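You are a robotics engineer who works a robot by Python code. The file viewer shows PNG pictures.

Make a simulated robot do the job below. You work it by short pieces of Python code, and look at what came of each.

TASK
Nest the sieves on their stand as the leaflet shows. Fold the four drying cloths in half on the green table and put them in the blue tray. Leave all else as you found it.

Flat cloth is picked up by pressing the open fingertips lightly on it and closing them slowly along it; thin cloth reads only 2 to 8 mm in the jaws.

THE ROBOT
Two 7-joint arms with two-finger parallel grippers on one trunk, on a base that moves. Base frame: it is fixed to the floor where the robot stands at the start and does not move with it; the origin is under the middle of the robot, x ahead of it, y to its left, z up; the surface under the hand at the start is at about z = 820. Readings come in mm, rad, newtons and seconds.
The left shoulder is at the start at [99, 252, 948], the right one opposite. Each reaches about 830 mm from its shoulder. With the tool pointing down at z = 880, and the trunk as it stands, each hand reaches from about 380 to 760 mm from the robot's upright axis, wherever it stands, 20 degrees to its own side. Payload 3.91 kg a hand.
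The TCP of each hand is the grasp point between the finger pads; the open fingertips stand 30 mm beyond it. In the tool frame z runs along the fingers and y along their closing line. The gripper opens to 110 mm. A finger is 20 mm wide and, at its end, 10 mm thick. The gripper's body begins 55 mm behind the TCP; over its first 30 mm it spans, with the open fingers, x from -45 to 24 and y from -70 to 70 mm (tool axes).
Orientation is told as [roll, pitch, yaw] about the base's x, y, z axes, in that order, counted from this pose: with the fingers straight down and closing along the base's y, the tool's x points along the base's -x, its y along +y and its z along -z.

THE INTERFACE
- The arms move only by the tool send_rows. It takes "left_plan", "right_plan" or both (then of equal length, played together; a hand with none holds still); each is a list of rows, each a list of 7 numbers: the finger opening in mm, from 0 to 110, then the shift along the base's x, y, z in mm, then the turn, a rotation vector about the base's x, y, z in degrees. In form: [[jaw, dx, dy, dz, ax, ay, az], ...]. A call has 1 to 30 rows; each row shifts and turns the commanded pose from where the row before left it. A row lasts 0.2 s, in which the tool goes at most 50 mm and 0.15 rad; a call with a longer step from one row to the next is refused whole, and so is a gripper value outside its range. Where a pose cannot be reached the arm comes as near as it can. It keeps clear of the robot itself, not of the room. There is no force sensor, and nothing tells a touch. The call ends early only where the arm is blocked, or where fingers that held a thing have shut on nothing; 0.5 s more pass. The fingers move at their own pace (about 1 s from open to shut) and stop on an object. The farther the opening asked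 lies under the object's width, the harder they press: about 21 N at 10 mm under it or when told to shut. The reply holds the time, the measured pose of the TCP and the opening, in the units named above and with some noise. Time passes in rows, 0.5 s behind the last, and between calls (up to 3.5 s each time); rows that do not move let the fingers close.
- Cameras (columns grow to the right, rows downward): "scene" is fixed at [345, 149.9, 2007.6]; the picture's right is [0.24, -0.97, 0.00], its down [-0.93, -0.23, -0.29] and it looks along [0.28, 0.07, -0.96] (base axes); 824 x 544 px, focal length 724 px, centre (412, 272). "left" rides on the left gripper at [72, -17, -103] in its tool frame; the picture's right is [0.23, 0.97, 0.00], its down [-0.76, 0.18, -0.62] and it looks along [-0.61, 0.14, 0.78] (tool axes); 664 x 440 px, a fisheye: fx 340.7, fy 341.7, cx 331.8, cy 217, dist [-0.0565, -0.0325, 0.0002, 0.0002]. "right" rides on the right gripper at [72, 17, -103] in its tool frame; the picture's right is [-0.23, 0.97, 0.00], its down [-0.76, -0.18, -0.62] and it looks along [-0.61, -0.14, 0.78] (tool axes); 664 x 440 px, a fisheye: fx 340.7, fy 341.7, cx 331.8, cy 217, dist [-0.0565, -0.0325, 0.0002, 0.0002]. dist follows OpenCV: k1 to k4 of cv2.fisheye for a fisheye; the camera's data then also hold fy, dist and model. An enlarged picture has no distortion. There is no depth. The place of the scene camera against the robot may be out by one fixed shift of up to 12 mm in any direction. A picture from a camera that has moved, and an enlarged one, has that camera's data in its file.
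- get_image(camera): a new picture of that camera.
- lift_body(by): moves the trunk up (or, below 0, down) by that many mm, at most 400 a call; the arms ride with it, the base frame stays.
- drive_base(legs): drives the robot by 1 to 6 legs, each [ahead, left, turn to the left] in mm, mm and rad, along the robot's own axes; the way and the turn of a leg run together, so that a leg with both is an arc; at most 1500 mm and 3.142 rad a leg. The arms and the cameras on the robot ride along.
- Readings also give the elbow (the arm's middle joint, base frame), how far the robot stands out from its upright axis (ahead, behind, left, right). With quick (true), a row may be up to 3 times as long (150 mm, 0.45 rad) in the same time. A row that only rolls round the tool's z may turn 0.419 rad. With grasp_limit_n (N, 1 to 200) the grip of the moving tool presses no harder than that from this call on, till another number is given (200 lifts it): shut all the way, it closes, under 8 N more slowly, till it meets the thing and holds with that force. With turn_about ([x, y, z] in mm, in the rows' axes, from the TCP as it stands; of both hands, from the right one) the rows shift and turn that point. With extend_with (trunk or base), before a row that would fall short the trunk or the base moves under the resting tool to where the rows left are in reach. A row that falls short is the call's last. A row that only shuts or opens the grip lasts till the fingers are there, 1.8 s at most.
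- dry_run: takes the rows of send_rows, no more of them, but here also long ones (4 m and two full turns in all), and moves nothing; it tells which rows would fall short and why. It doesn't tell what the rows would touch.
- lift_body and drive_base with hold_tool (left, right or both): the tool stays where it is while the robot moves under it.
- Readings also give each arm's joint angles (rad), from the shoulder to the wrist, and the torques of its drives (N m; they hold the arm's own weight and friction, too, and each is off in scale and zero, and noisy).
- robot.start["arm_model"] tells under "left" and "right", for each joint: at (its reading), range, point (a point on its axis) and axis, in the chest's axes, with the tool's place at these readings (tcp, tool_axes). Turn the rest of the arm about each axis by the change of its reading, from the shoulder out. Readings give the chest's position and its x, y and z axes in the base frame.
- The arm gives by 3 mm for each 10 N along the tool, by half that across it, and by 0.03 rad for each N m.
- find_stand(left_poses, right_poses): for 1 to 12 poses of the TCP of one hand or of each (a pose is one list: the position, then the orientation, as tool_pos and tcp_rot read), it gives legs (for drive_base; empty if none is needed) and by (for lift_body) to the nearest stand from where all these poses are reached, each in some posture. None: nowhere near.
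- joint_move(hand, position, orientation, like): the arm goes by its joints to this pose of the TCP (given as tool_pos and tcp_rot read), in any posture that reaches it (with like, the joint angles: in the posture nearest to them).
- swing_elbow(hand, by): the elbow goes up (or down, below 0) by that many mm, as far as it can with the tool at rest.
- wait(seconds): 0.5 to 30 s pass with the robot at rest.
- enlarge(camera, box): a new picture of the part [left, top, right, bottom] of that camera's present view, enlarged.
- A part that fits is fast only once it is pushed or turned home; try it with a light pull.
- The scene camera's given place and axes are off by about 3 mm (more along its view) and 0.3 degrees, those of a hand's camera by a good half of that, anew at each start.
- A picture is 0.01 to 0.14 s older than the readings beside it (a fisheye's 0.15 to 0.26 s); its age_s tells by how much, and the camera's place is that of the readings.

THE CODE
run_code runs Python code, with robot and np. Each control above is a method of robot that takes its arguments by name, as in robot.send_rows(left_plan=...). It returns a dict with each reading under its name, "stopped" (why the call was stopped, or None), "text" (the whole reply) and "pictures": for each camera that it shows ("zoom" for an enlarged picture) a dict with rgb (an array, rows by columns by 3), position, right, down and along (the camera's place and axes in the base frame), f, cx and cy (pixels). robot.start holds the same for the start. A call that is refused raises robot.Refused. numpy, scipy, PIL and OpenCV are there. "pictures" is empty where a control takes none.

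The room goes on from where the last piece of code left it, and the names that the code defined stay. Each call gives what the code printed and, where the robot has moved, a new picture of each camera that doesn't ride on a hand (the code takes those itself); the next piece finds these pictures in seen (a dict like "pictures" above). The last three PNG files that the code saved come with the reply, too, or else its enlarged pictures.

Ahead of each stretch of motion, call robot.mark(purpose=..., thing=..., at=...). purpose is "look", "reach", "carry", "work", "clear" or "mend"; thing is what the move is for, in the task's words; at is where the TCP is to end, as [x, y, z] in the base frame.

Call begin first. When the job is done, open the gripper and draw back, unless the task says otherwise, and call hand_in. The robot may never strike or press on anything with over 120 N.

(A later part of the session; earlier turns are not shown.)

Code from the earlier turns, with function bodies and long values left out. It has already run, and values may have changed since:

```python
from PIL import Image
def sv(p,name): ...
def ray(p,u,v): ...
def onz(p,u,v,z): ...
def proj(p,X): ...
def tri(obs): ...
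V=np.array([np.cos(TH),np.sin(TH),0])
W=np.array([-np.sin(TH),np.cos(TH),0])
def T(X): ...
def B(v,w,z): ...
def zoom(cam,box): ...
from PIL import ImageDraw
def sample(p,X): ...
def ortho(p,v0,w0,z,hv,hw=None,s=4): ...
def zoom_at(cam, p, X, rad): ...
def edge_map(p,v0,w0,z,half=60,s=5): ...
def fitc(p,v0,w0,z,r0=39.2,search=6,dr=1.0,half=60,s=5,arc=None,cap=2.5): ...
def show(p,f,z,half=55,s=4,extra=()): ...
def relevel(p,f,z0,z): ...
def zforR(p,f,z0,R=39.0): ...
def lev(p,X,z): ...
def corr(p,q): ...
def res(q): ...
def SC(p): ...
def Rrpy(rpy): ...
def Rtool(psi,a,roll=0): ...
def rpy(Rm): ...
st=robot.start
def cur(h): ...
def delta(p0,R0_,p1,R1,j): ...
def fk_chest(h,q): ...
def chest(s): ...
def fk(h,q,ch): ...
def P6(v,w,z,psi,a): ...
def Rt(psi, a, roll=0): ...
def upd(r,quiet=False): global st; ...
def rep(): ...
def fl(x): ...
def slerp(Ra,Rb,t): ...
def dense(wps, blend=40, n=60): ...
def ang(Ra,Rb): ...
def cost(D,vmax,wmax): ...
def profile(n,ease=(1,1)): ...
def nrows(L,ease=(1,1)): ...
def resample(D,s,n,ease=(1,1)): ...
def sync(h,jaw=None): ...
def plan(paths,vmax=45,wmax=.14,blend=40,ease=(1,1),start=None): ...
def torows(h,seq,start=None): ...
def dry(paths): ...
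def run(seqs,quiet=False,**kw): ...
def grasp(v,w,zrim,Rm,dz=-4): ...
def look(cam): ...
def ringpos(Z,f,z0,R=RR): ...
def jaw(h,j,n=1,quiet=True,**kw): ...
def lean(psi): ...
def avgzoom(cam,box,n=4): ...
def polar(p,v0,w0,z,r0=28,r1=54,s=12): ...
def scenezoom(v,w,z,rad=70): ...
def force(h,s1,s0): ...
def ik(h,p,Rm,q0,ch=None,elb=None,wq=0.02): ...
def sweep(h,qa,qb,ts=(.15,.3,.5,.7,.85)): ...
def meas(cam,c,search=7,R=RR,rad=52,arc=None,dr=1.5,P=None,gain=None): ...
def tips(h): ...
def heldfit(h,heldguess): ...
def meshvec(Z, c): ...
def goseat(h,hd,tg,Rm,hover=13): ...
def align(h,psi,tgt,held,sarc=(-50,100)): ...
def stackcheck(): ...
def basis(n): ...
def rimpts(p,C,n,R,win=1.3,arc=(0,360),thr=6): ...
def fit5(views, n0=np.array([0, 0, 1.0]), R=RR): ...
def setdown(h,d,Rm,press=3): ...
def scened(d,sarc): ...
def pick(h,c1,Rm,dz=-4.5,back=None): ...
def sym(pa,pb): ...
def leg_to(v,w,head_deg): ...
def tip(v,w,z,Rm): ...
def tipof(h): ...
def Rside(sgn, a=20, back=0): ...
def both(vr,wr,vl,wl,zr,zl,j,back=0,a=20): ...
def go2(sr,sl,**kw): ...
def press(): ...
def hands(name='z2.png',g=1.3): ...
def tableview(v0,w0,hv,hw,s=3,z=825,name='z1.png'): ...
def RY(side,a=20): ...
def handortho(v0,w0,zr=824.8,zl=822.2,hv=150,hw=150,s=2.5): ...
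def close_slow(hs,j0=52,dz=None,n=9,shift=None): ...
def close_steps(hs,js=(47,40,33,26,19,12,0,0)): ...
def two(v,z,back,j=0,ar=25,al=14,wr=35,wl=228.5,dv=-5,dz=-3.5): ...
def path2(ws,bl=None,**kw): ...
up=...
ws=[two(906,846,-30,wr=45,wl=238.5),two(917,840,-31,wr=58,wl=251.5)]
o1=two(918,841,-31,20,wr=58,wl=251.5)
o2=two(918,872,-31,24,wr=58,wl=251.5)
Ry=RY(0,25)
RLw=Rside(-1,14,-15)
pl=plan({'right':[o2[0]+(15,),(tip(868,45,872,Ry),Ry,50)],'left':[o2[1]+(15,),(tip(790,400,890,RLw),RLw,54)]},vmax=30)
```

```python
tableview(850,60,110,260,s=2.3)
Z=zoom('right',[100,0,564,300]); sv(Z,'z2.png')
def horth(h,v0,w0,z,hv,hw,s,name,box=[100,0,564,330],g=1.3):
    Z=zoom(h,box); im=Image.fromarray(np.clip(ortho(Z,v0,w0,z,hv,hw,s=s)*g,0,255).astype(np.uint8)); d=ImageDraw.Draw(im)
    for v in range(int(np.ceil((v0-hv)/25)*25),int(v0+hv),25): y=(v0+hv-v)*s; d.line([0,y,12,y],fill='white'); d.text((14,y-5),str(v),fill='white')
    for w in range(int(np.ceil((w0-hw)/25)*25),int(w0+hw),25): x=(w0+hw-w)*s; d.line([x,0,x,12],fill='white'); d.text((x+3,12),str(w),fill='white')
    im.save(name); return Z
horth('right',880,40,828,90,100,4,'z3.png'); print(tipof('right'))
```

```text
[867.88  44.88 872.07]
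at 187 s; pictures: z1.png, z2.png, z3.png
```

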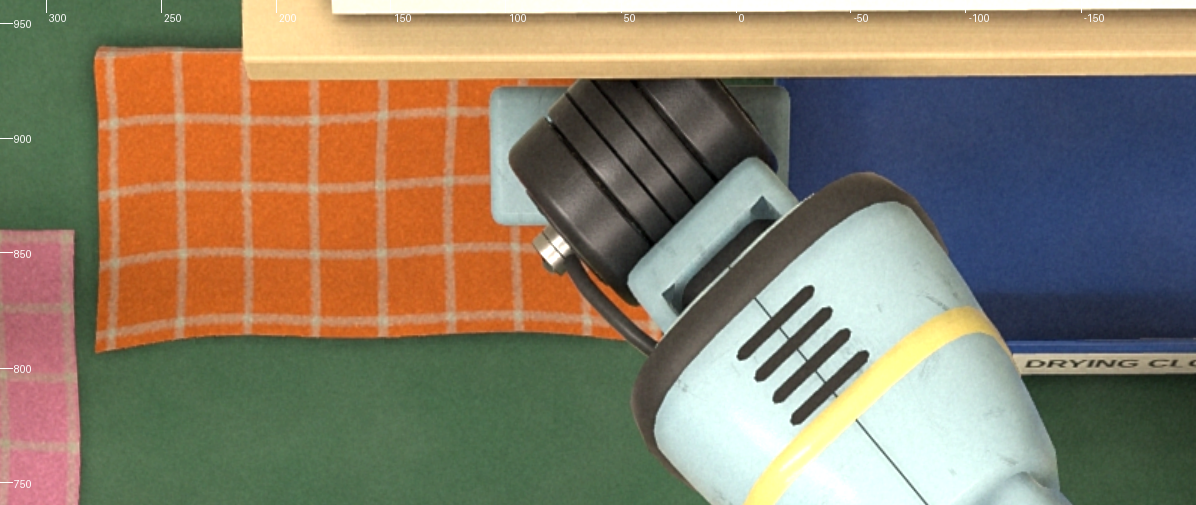

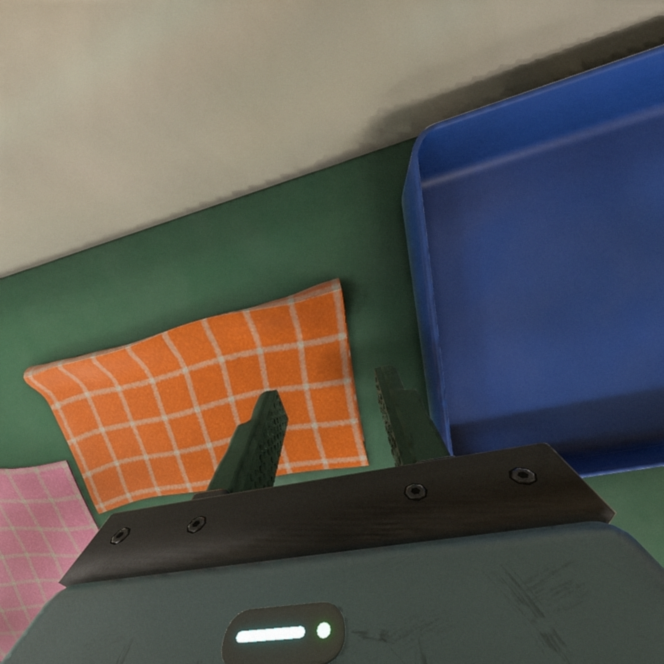

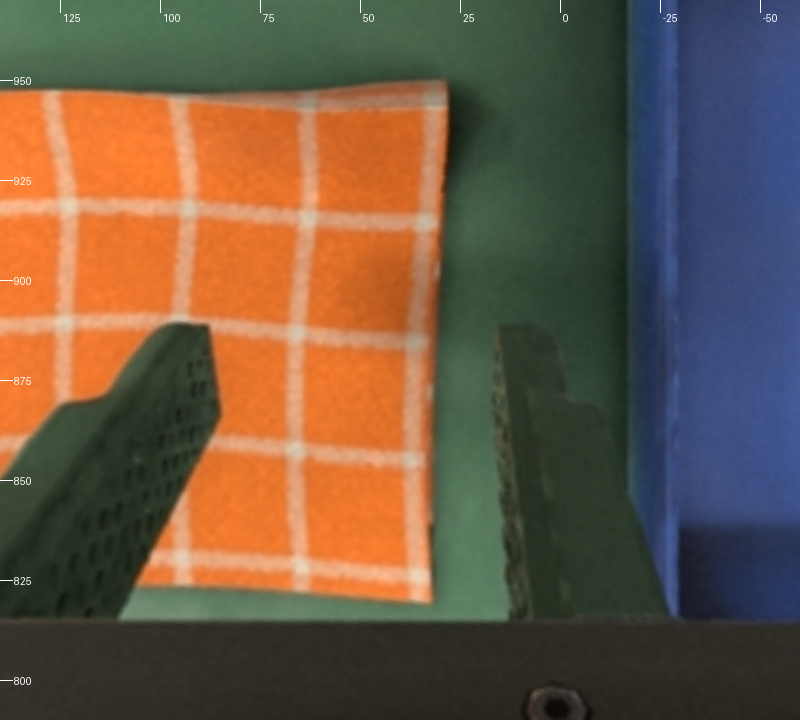

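```python
Ry=RY(-4,22)
robot.mark(purpose='reach',thing='orange drying cloth',at=fl(tip(884,53,822,Ry)))
s_free=st
run(plan({'right':[(tip(882,53,845,Ry),Ry,54,12),(tip(884,53,822,Ry),Ry,54)]},vmax=13),quiet=True); press()
horth('right',880,50,826,80,80,5,'z3.png')
```

```text
right tip [883.75  52.94 823.71] pressed 1.7 force [2.95 0.62 0.23] jaw 53.7
left tip [789.42 400.07 890.77] pressed 0.7 force [-1.88  1.3   1.63] jaw 53.2
at 188 s; pictures: scene, z3.png
```

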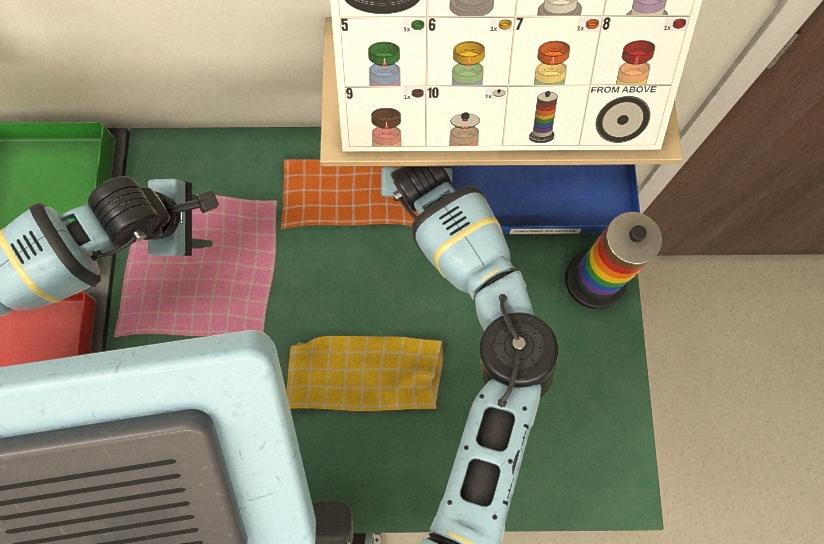

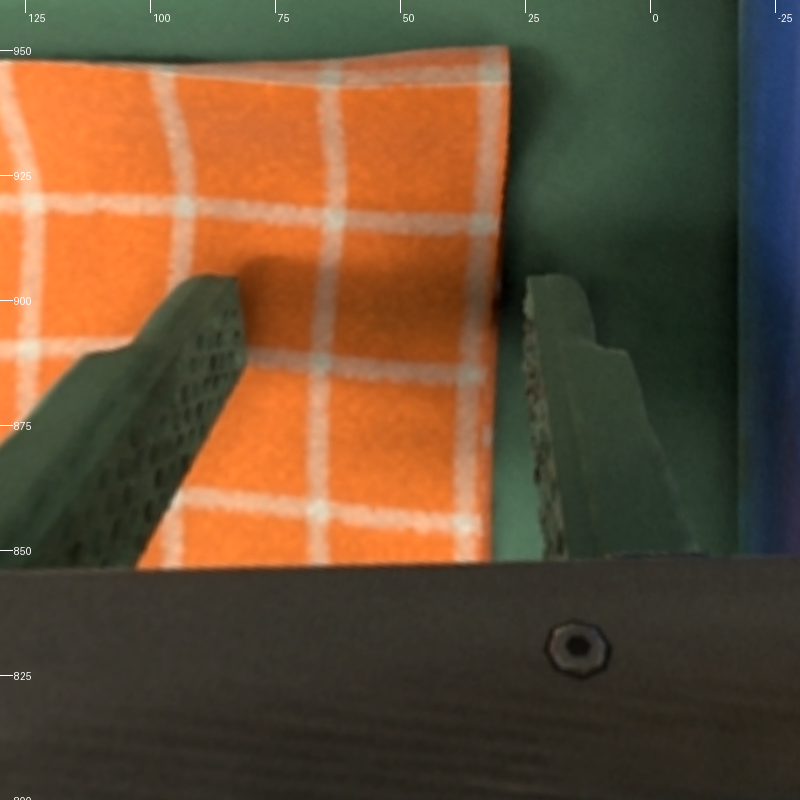

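```python
def yclose(v,w0,z0,j0,js,Rm,dzt=-1.8):
    return [(tip(v,w0+(j0-j)/2*0.85,z0+dzt*(j0-j)/j0,Rm),Rm,j) for j in js]
run({'right':yclose(884,53,822,54,[50,46,42,38,34,30,26],Ry)},quiet=True); press()
```

```text
right tip [884.43  62.61 822.71] pressed 1.6 force [ 3.05 -3.8   2.64] jaw 26.9
left tip [789.76 399.78 890.47] pressed 0.4 force [-1.36  0.9   0.76] jaw 53.2
at 190 s; pictures: scene
```

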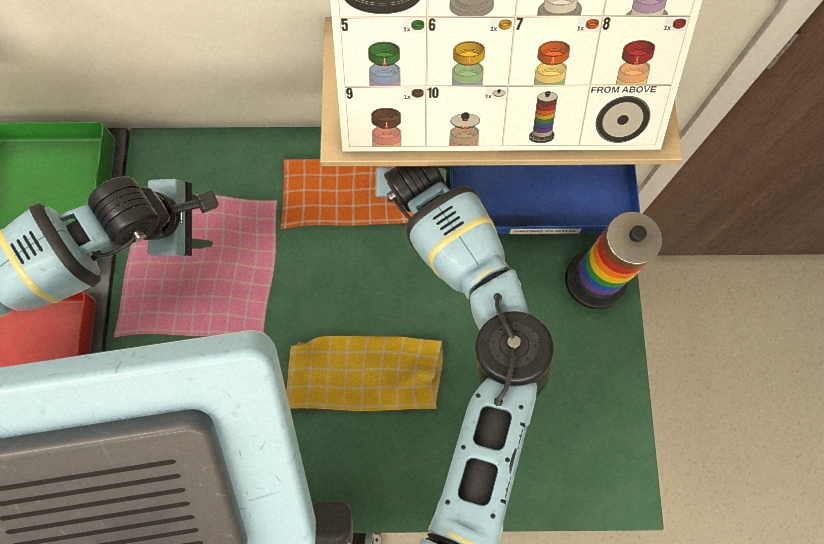

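```python
horth('right',880,60,826,80,80,5,'z3.png'); sv(zoom('right',[230,60,450,240]),'z2.png')
```

```text
at 190 s; pictures: z3.png, z2.png
```

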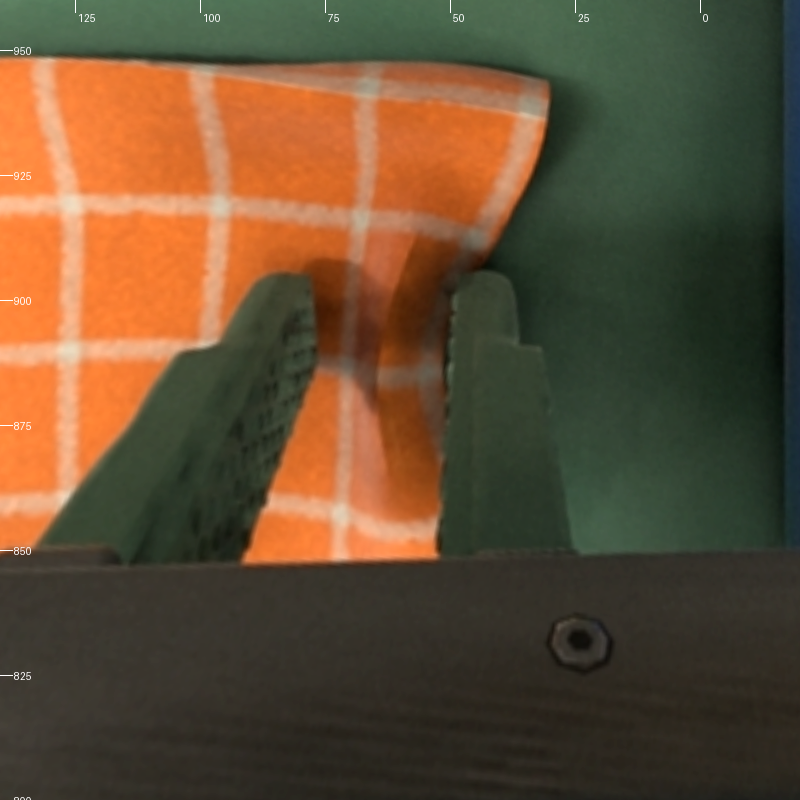

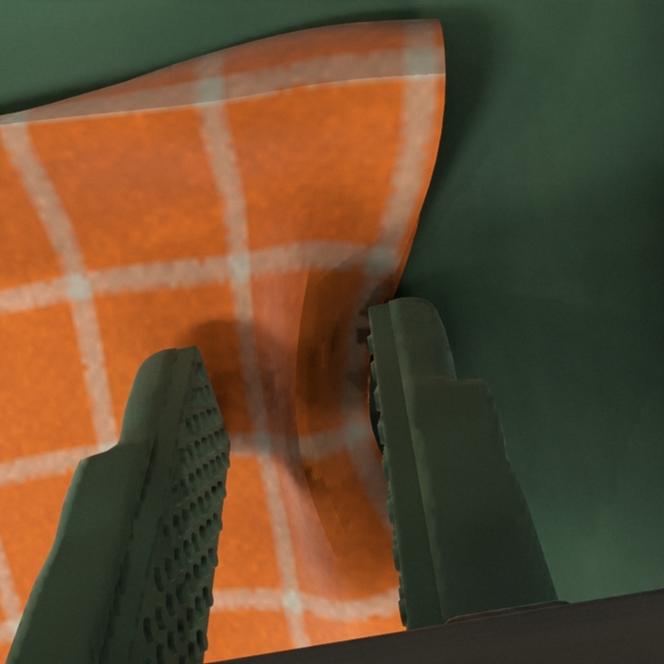

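```python
seq=[(tip(884,65+(26-j)*.25,820.8,Ry),Ry,j) for j in (22,18,14,8,0,0)]
run({'right':seq},quiet=True); press()
robot.mark(purpose='carry',thing='orange drying cloth',at=fl(tip(897,-268,845,RY(44,28))))
R1=RY(12,30)
run(plan({'right':[(tip(886,48,885,R1),R1,0)]},vmax=14),quiet=True); press()
```

```text
right tip [884.73  70.22 823.13] pressed 2.3 force [ 4.76 -3.2   1.53] jaw 6.5
left tip [789.73 399.78 890.46] pressed 0.4 force [-1.27  1.16  0.62] jaw 53.2
right tip [886.55  48.46 885.46] pressed 0.5 force [ 1.17  0.52 -1.05] jaw 5.5
left tip [790.07 399.9  890.46] pressed 0.4 force [-1.46  1.14  0.72] jaw 53.2
at 194 s; pictures: scene
```

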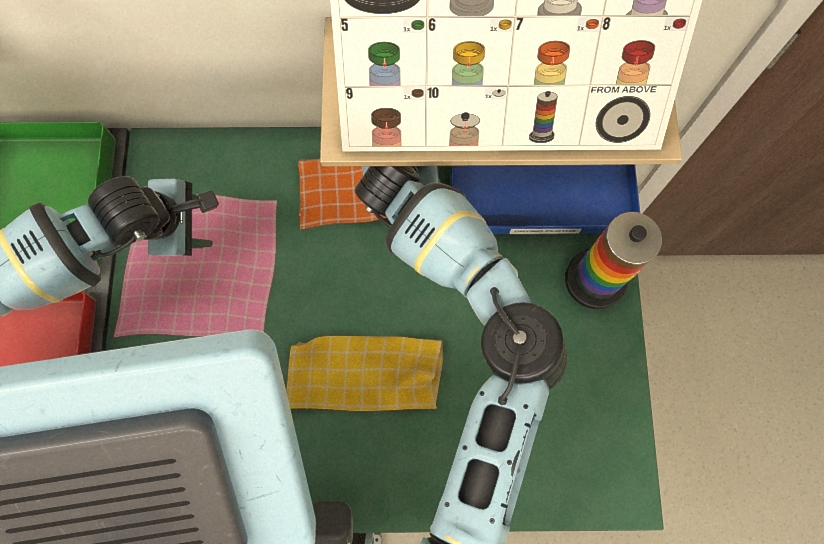

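```python
sv(zoom('right',[100,0,564,300]),'z2.png'); sv(zoom('left',[0,0,400,200]),'z3.png'); tableview(850,100,110,220,s=2.3)
```

```text
at 194 s; pictures: z2.png, z3.png, z1.png
```

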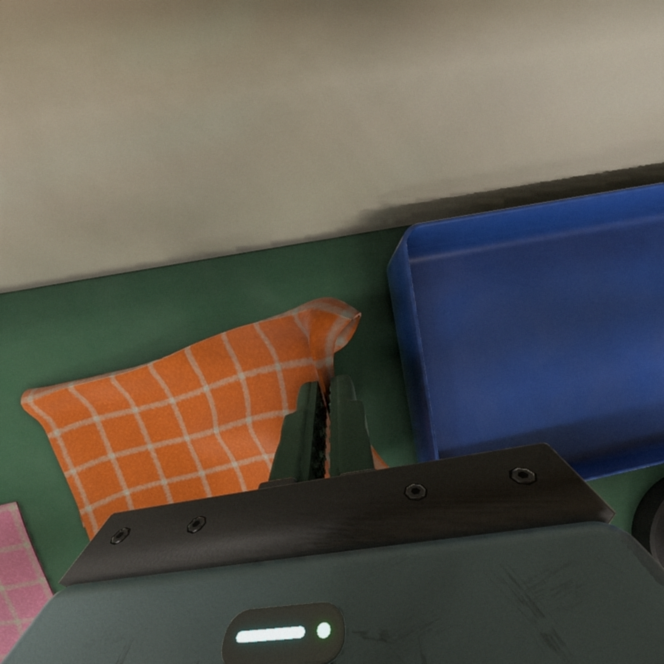

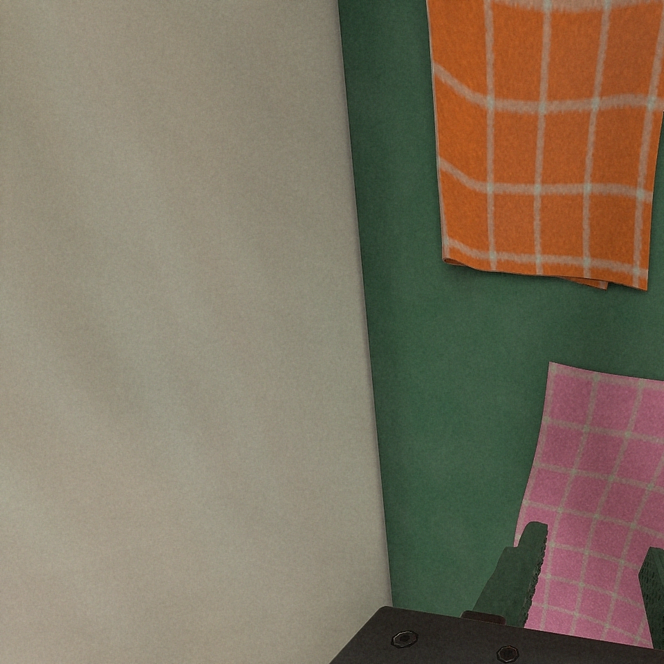

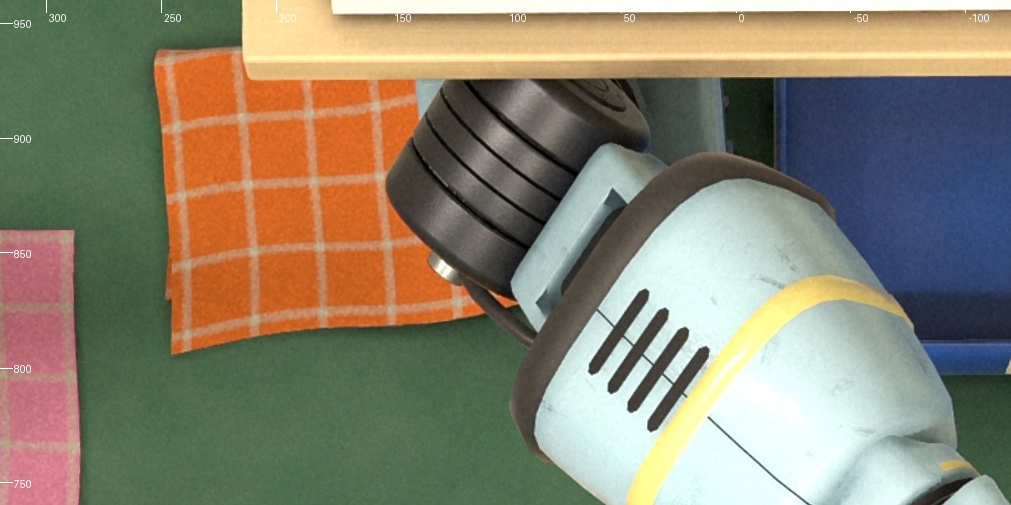

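```python
def boxpts(lo,hi,n=7):
    g=[np.linspace(a,b,n) for a,b in zip(lo,hi)]; return np.array(np.meshgrid(*g)).reshape(3,-1).T
def dbox(P,lo,hi): return np.linalg.norm(np.maximum(np.maximum(np.array(lo)-P,P-np.array(hi)),0),axis=1)
OFF={'right':np.array([5,0,2.]),'left':np.array([0,2,-3.])}
def obst(P):
    d={}
    d['shelf']=dbox(P,(788,-303,1119),(1003,174,1500))
    d['brk']=np.minimum(dbox(P,(895,115,1062),(1003,145,1120)),dbox(P,(895,-275,1062),(1003,-245,1120)))
    d['tray']=np.min([dbox(P,(795,-327,821),(801,-11,867)),dbox(P,(979,-327,821),(985,-11,867)),dbox(P,(795,-19,821),(985,-11,867)),dbox(P,(795,-327,821),(985,-319,867))],0)
    r=np.hypot(P[:,0]-713.5,P[:,1]+259); d['stack']=np.minimum(np.hypot(np.maximum(r-40,0),np.maximum(P[:,2]-1043,0)),np.hypot(np.maximum(r-12,0),np.maximum(P[:,2]-1066,0)))
    d['floor']=P[:,2]-824
    return d
def TT(P): return np.c_[P@V,P@W,P[:,2]]
def clear(h,p,Rm,j=0,elbow=None):
    sg=1 if h=='right' else -1
    body=boxpts((-45,-70,-115),(24,70,-55),9); fing=boxpts((-10,-j/2-12,-55),(10,j/2+12,30),7); cam=boxpts((52,sg*17-22,-128),(97,sg*17+22,-85),4)
    out={}
    def add(name,P,r=0):
        for k,d in obst(TT(P)-OFF[h]).items():
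            if name=='fing' and k=='floor': continue
            if d.min()-r<out.get(k,(1e9,))[0]: out[k]=(round(d.min()-r),name)
    add('body',body@Rm.T+p); add('fing',fing@Rm.T+p); add('cam',cam@Rm.T+p)
    wr=p-190*Rm[:,2]; add('wrist',wr[None],56); add('neck',(p-140*Rm[:,2])[None],42)
    c,Rc=chest(st); sh=c+Rc@np.array([20,-252*sg,0]); D=np.linalg.norm(wr-sh); u=(wr-sh)/D
    if elbow is None:
        x=(334**2-309**2+D*D)/(2*D); rr=np.sqrt(max(334**2-x*x,0)); s_=np.cross(u,[0,0,1.]); s_/=np.linalg.norm(s_); elbow=sh+u*x+s_*rr*sg
    add('fore',wr+(elbow-wr)*np.linspace(.25,1,12)[:,None],56)
    return round(D),out
for fw,sd,v,w,z in [(28,44,897,-268,845),(27,38,900,-265,862),(25,38,897,-262,858),(30,38,905,-265,865),(24,42,890,-265,866),(30,42,905,-265,868),(28,35,900,-255,858)]:
    Rm=RY(sd,fw); print((fw,sd,v,w,z),clear('right',tip(v,w,z,Rm),Rm,20))
print('path')
for fw,sd,v,w,z in [(38,28,888,10,912),(38,36,890,-40,915),(37,38,895,-130,908),(33,38,900,-210,885)]:
    Rm=RY(sd,fw); print((fw,sd,v,w,z),clear('right',tip(v,w,z,Rm),Rm,6))
print(clear('right',*cur('right'),elbow=np.array(st['right_elbow'])))
```

```text
(28, 44, 897, -268, 845) (621, {'shelf': (76, 'fore'), 'brk': (83, 'body'), 'tray': (0, 'body'), 'stack': (34, 'fore'), 'floor': (13, 'body')})
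(27, 38, 900, -265, 862) (624, {'shelf': (45, 'wrist'), 'brk': (59, 'body'), 'tray': (19, 'body'), 'stack': (26, 'fore'), 'floor': (40, 'body')})
(25, 38, 897, -262, 858) (626, {'shelf': (47, 'wrist'), 'brk': (61, 'body'), 'tray': (18, 'body'), 'stack': (31, 'fore'), 'floor': (38, 'body')})
(30, 38, 905, -265, 865) (620, {'shelf': (46, 'wrist'), 'brk': (59, 'body'), 'tray': (19, 'body'), 'stack': (21, 'fore'), 'floor': (40, 'body')})
(24, 42, 890, -265, 866) (621, {'shelf': (47, 'wrist'), 'brk': (63, 'body'), 'tray': (14, 'body'), 'stack': (35, 'fore'), 'floor': (40, 'body')})
(30, 42, 905, -265, 868) (618, {'shelf': (52, 'wrist'), 'brk': (62, 'body'), 'tray': (17, 'body'), 'stack': (29, 'fore'), 'floor': (37, 'body')})
(28, 35, 900, -255, 858) (620, {'shelf': (44, 'wrist'), 'brk': (63, 'body'), 'tray': (18, 'body'), 'stack': (24, 'fore'), 'floor': (40, 'body')})
path
(38, 28, 888, 10, 912) (542, {'shelf': (4, 'wrist'), 'brk': (23, 'cam'), 'tray': (48, 'fing'), 'stack': (155, 'fore'), 'floor': (93, 'body')})
(38, 36, 890, -40, 915) (544, {'shelf': (12, 'wrist'), 'brk': (45, 'cam'), 'tray': (38, 'fing'), 'stack': (143, 'fore'), 'floor': (85, 'body')})
(37, 38, 895, -130, 908) (556, {'shelf': (17, 'wrist'), 'brk': (125, 'cam'), 'tray': (34, 'body'), 'stack': (101, 'body'), 'floor': (76, 'body')})
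(33, 38, 900, -210, 885) (589, {'shelf': (30, 'wrist'), 'brk': (75, 'body'), 'tray': (23, 'body'), 'stack': (53, 'fore'), 'floor': (57, 'body')})
(566, {'shelf': (-11, 'wrist'), 'brk': (23, 'cam'), 'tray': (51, 'fing'), 'stack': (171, 'fore'), 'floor': (100, 'body')})
at 194 s; pictures: none, as the robot has not moved
```

```python
def wp(fw,sd,v,w,z,j=0,bl=30):
    Rm=RY(sd,fw); return (tip(v,w,z,Rm),Rm,j,bl)
pl=plan({'right':[wp(37,24,888,32,895,bl=10),wp(39,38,890,-35,912),wp(37,40,895,-130,906),wp(32,40,898,-195,888)]},vmax=20,wmax=.1)
for s in pl['right']: 
    D,o=clear('right',s[0],s[1],6); print(T(s[0]).round(),D,o['shelf'],o['tray'],o['stack'])
print(dry(pl)); run(pl)
print(clear('right',*cur('right'),elbow=np.array(st['right_elbow'])))
```

```text
[879.  53. 916.] 562 (-8, 'wrist') (47, 'fing') (160, 'fore')
[879.  50. 919.] 557 (-2, 'wrist') (45, 'fing') (160, 'fore')
[878.  44. 921.] 551 (6, 'wrist') (43, 'fing') (160, 'fore')
[878.  31. 925.] 547 (13, 'wrist') (39, 'fing') (157, 'fore')
[878.  12. 929.] 545 (15, 'wrist') (34, 'fing') (153, 'fore')
[879.  -7. 932.] 544 (18, 'wrist') (30, 'fing') (148, 'fore')
[880. -26. 934.] 544 (20, 'wrist') (35, 'fing') (142, 'fore')
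[881. -45. 933.] 545 (21, 'wrist') (44, 'body') (135, 'fore')
[882. -64. 932.] 548 (22, 'wrist') (33, 'body') (127, 'fore')
[883. -83. 931.] 551 (22, 'wrist') (30, 'body') (118, 'fore')
[ 884. -102.  929.] 555 (23, 'wrist') (30, 'body') (108, 'fore')
[ 886. -121.  926.] 561 (24, 'wrist') (28, 'body') (97, 'body')
[ 887. -139.  921.] 569 (25, 'wrist') (26, 'body') (86, 'body')
[ 889. -158.  916.] 577 (28, 'wrist') (24, 'body') (76, 'body')
[ 890. -170.  913.] 583 (29, 'wrist') (23, 'body') (69, 'body')
[ 891. -175.  912.] 586 (30, 'wrist') (23, 'body') (66, 'body')
every row is in reach
left tcp [781.89 397.51 920.9 ] jaw 53.2 elb [ 533.42  677.7  1106.1 ] q [ 1.91  0.5  -1.51  1.46 -1.75  1.21 -0.63]
right tcp [ 890.6  -175.18  911.2 ] jaw 5.1 elb [ 507.98 -136.94 1144.  ] q [ 2.09  0.64 -2.1   1.05 -2.23  0.98  0.61]
t 197.1 base [91.5, 322.4, 0.236] chest [ 209.15  293.14 1150.5 ] bow 26.3 out [750.0, 290.0, 460.0, 500.0] [-405.0, 109.0]
right err [ 0.01  0.06 -0.35] rot [ 0.14 -0.18  0.12]
(585, {'shelf': (31, 'wrist'), 'brk': (85, 'body'), 'tray': (23, 'body'), 'stack': (66, 'body'), 'floor': (58, 'body')})
at 197 s; pictures: scene
```

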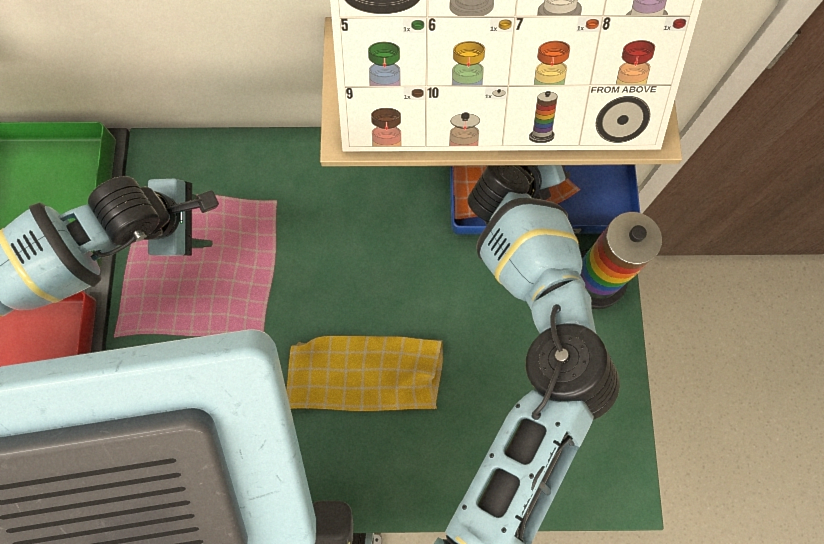

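```python
sv(zoom('right',[0,0,664,440]),'z2.png'); sv(zoom('left',[0,0,664,440]),'z3.png'); tableview(830,-110,130,250,s=2.2)
```

```text
at 197 s; pictures: z2.png, z3.png, z1.png
```

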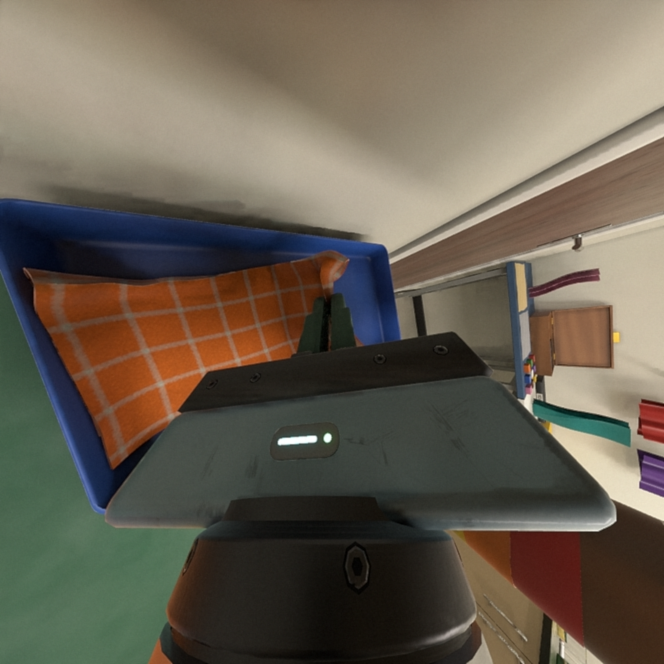

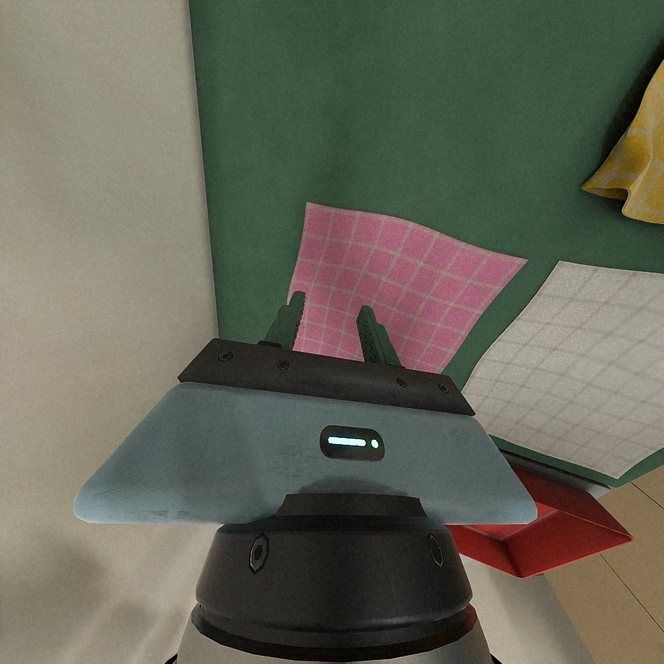

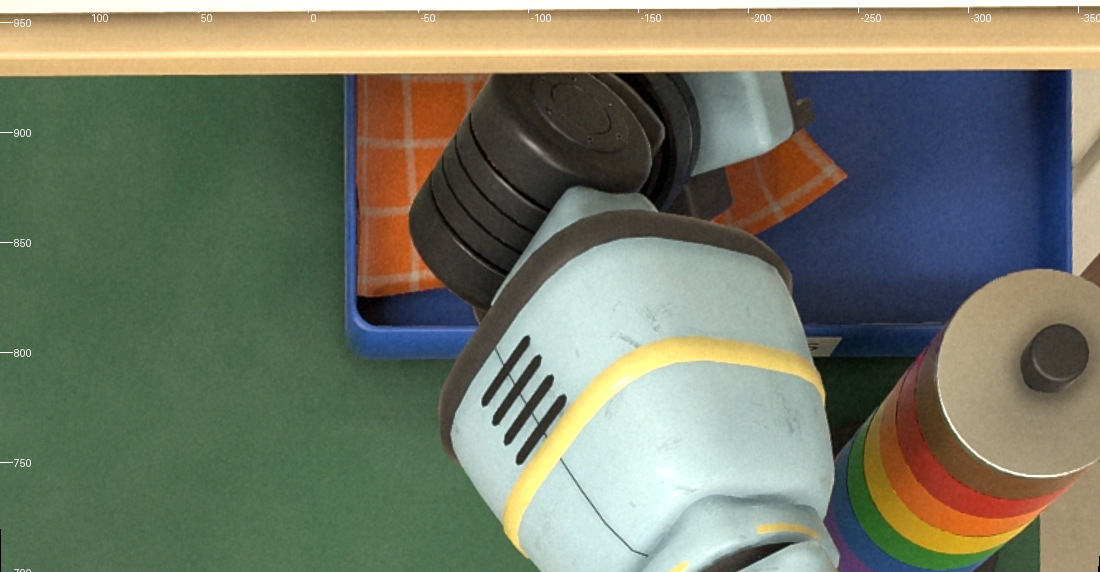

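```python
pl=plan({'right':[wp(27,38,899,-250,856)]},vmax=12,wmax=.1)
for s in pl['right']: 
    D,o=clear('right',s[0],s[1],6); print(T(s[0]).round(),D,o['shelf'],o['tray'],o['stack'])
print(dry(pl)); run(pl)
print(clear('right',*cur('right'),j=24,elbow=np.array(st['right_elbow'])))
sv(zoom('right',[0,0,664,440]),'z2.png'); tableview(830,-110,130,250,s=2.2)
```

```text
[ 891. -179.  910.] 587 (31, 'wrist') (22, 'body') (64, 'body')
[ 891. -186.  906.] 591 (34, 'wrist') (21, 'body') (61, 'body')
[ 892. -195.  901.] 596 (37, 'wrist') (19, 'body') (56, 'body')
[ 892. -204.  896.] 602 (41, 'wrist') (18, 'body') (50, 'fore')
[ 893. -213.  891.] 608 (44, 'wrist') (17, 'body') (45, 'fore')
[ 894. -222.  885.] 614 (48, 'wrist') (16, 'body') (40, 'fore')
[ 894. -228.  882.] 617 (50, 'wrist') (15, 'body') (37, 'fore')
[ 894. -231.  881.] 619 (51, 'wrist') (15, 'body') (36, 'fore')
every row is in reach
left tcp [781.87 397.41 920.9 ] jaw 53.2 elb [ 533.42  677.7  1106.1 ] q [ 1.91  0.5  -1.51  1.46 -1.75  1.21 -0.63]
right tcp [ 894.97 -230.34  880.8 ] jaw 5.1 elb [ 515.46 -123.34 1113.  ] q [ 1.98  0.59 -2.04  0.73 -2.06  0.88  0.37]
t 199.1 base [91.5, 322.4, 0.236] chest [ 209.15  293.14 1150.5 ] bow 26.3 out [770.0, 290.0, 460.0, 540.0] [-405.0, 109.0]
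right err [0.68 0.41 0.16] rot [ 0.31 -0.22  0.23]
(619, {'shelf': (45, 'fore'), 'brk': (69, 'body'), 'tray': (15, 'body'), 'stack': (37, 'fore'), 'floor': (34, 'body')})
at 199 s; pictures: scene, z2.png, z1.png
```

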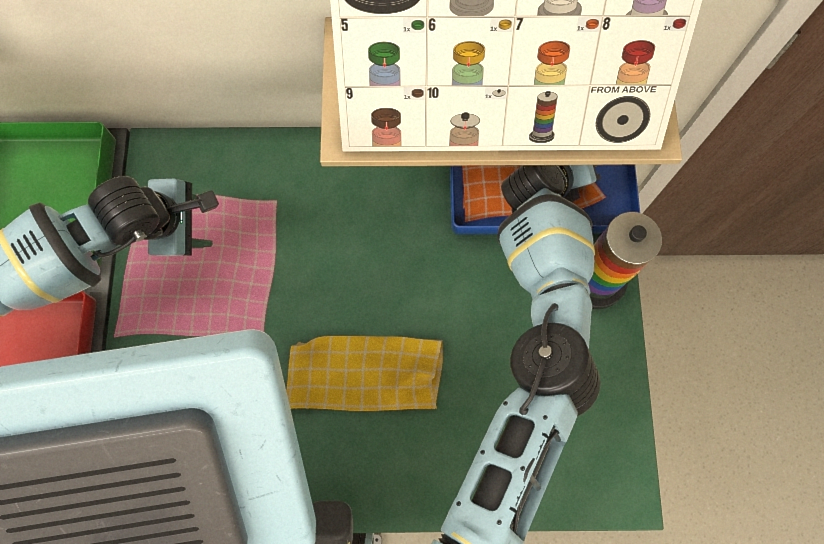

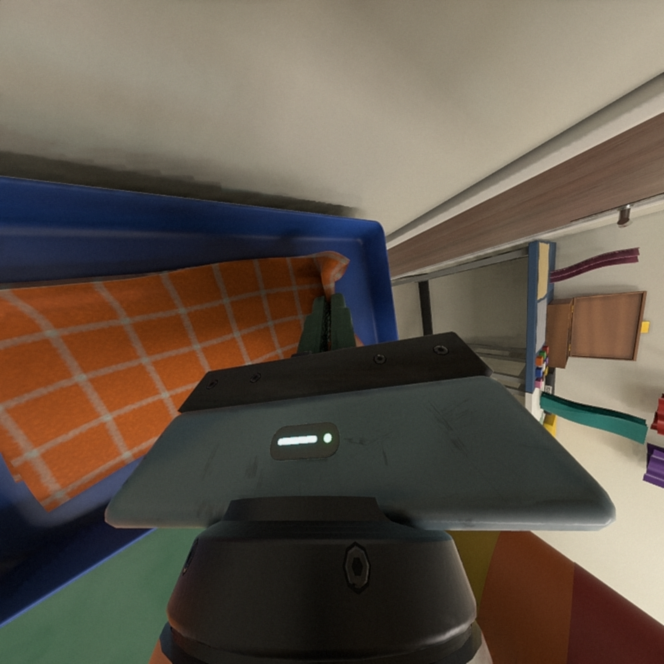

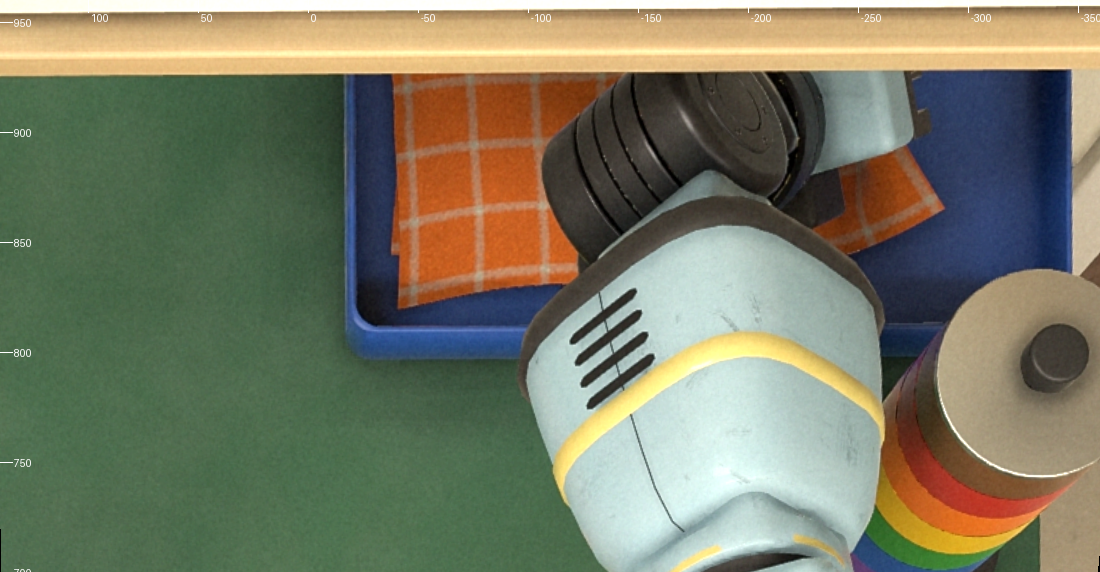

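```python
robot.mark(purpose='clear',thing='orange drying cloth',at=fl(B(870,-100,930)))
e=wp(27,38,899,-250,857,28)[:3]; run({'right':[e]*3},quiet=True); print(st['right_gripper_width'])
pl=plan({'right':[wp(31,38,897,-238,890,28,12),wp(38,36,885,-120,908,28)]},vmax=22,wmax=.1)
print(min(clear('right',s[0],s[1],28)[1]['shelf'][0] for s in pl['right']),min(clear('right',s[0],s[1],28)[1]['stack'][0] for s in pl['right']),dry(pl)); run(pl)
```

```text
28.1
19 34 every row is in reach
left tcp [781.89 397.51 920.9 ] jaw 53.2 elb [ 533.42  677.7  1106.1 ] q [ 1.91  0.5  -1.51  1.46 -1.75  1.21 -0.63]
right tcp [ 875.15 -102.74  932.6 ] jaw 28.1 elb [ 501.33 -146.73 1161.8 ] q [ 2.15  0.67 -2.07  1.32 -2.33  1.07  0.8 ]
t 202.0 base [91.5, 322.4, 0.236] chest [ 209.1   293.36 1150.8 ] bow 26.3 out [740.0, 290.0, 460.0, 520.0] [-405.0, 109.0]
right err [ 0.74 -0.26  0.49] rot [ 0.14  0.21 -0.24]
at 202 s; pictures: scene
```

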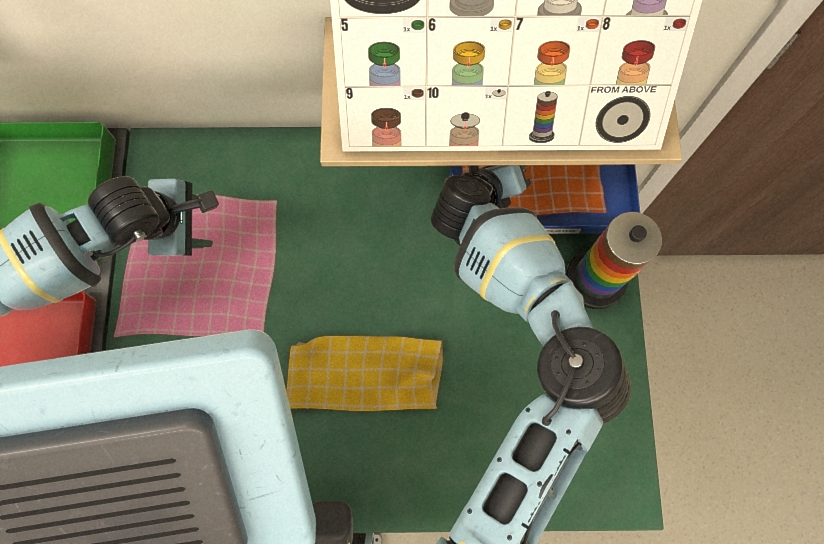

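```python
sv(zoom('right',[0,0,664,440]),'z2.png'); horth('right',890,-170,830,110,175,3,'z3.png',box=[0,0,664,440],g=1.6); tableview(830,-110,130,250,s=2.2)
```

```text
at 202 s; pictures: z2.png, z3.png, z1.png
```

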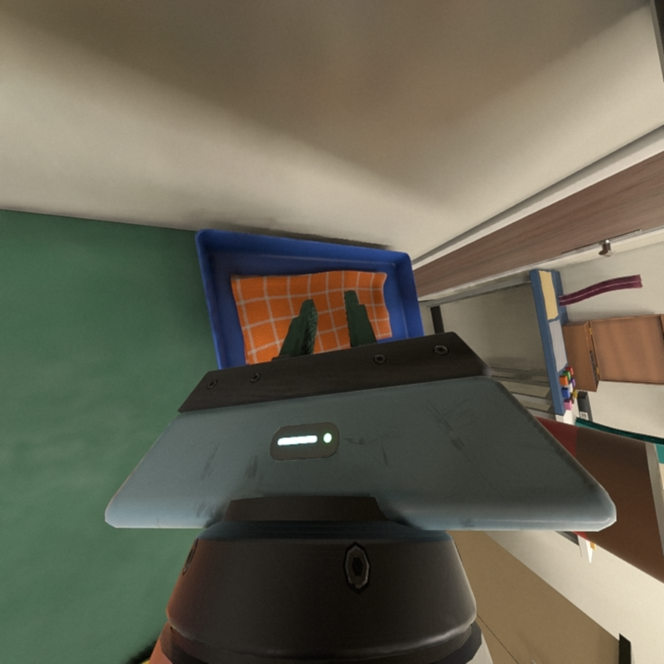

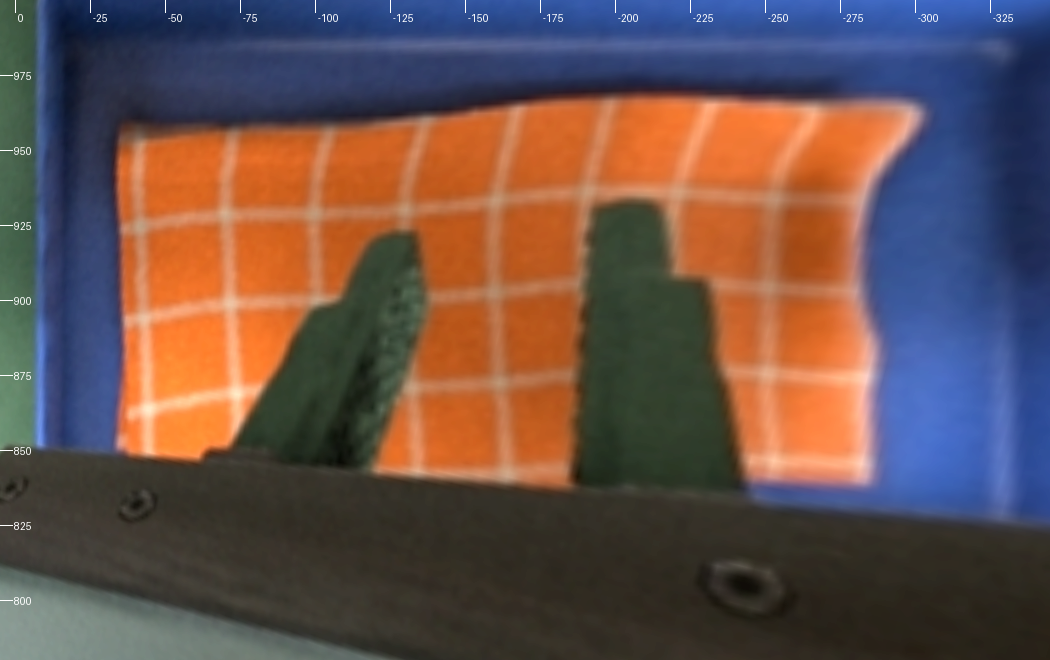

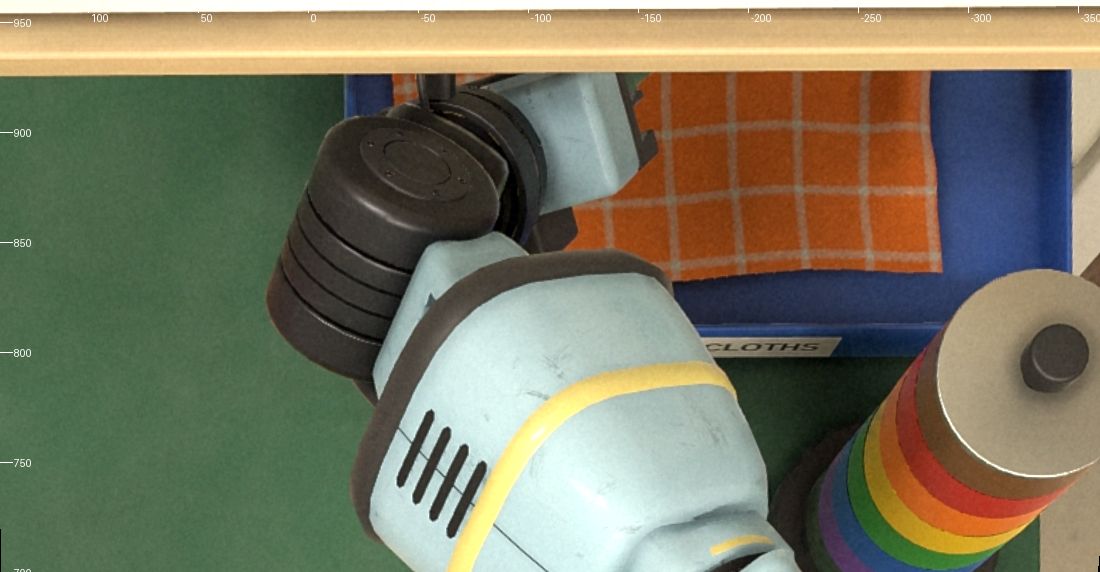

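```python
def worst(seqs):
    for h,seq in seqs.items():
        o={}
        for s in seq:
            D,c=clear(h,s[0],s[1],s[2])
            for k,v in c.items():
                if v[0]<o.get(k,(1e9,))[0]: o[k]=v
        print(h,o)
ZS2=tableview(740,420,150,170,s=2.5)
hR,hL=both(741,316,743,517,852,849,54,0,14)
Rmid=Rside(1,14,-25)
robot.mark(purpose='reach',thing='pink drying cloth',at=fl(hR[0]))
pl=plan({'right':[wp(38,20,835,10,900,40,50),(tip(765,200,880,Rt(55,22)),Rt(55,22),54,60),hR],'left':[hL]},vmax=40); worst(pl); print(len(pl['left']),dry(pl))
```

```text
right {'shelf': (20, 'wrist'), 'brk': (60, 'cam'), 'tray': (21, 'fing'), 'stack': (106, 'body'), 'floor': (79, 'body')}
left {'shelf': (167, 'cam'), 'brk': (209, 'cam'), 'tray': (374, 'cam'), 'stack': (545, 'cam'), 'floor': (102, 'body')}
17 every row is in reach
at 202 s; pictures: scene, z1.png
```

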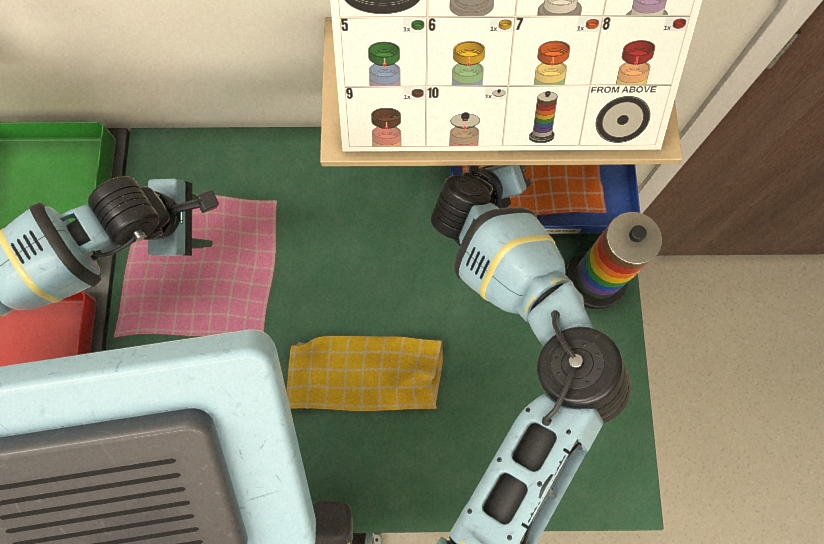

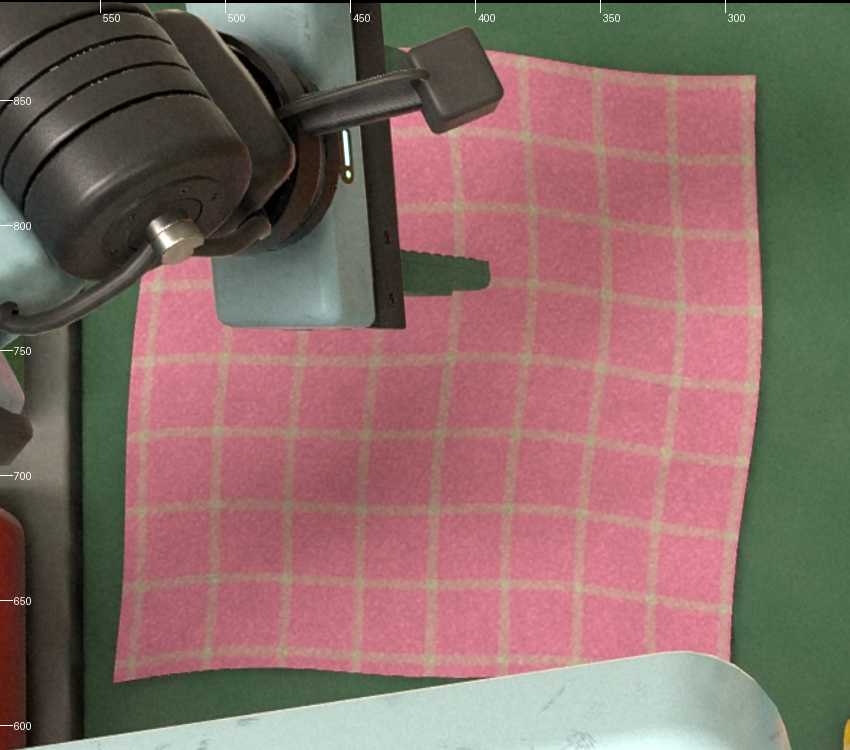

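```python
hR,hL=both(742,316,744,510,852,849,54,0,14)
pl=plan({'right':[wp(38,20,835,10,900,40,50),(tip(765,200,880,Rt(55,22)),Rt(55,22),54,60),hR],'left':[hL]},vmax=40); run(pl); upd(robot.wait(seconds=.5),True)
ZA,ZBl=handortho(742,415,826,820)
```

```text
left tcp [743.86 508.6  881.6 ] jaw 53.2 elb [ 495.73  738.54 1090.2 ] q [ 1.83  0.71 -1.49  1.45 -1.53  1.34 -0.86]
right tcp [742.79 317.77 883.9 ] jaw 55.1 elb [ 559.51   30.48 1124.  ] q [ 1.99  0.12 -1.75  1.14 -1.38  1.18 -0.59]
t 205.8 base [91.5, 322.4, 0.236] chest [ 209.17  293.24 1150.7 ] bow 26.3 out [640.0, 290.0, 520.0, 330.0] [-405.0, 109.0]
right err [ 0.79 -0.68  0.37] rot [ 0.03  0.29 -0.15]
left err [-0.14  1.04  1.07] rot [-0.14 -0.32  0.1 ]
at 206 s; pictures: scene, z1.png
```

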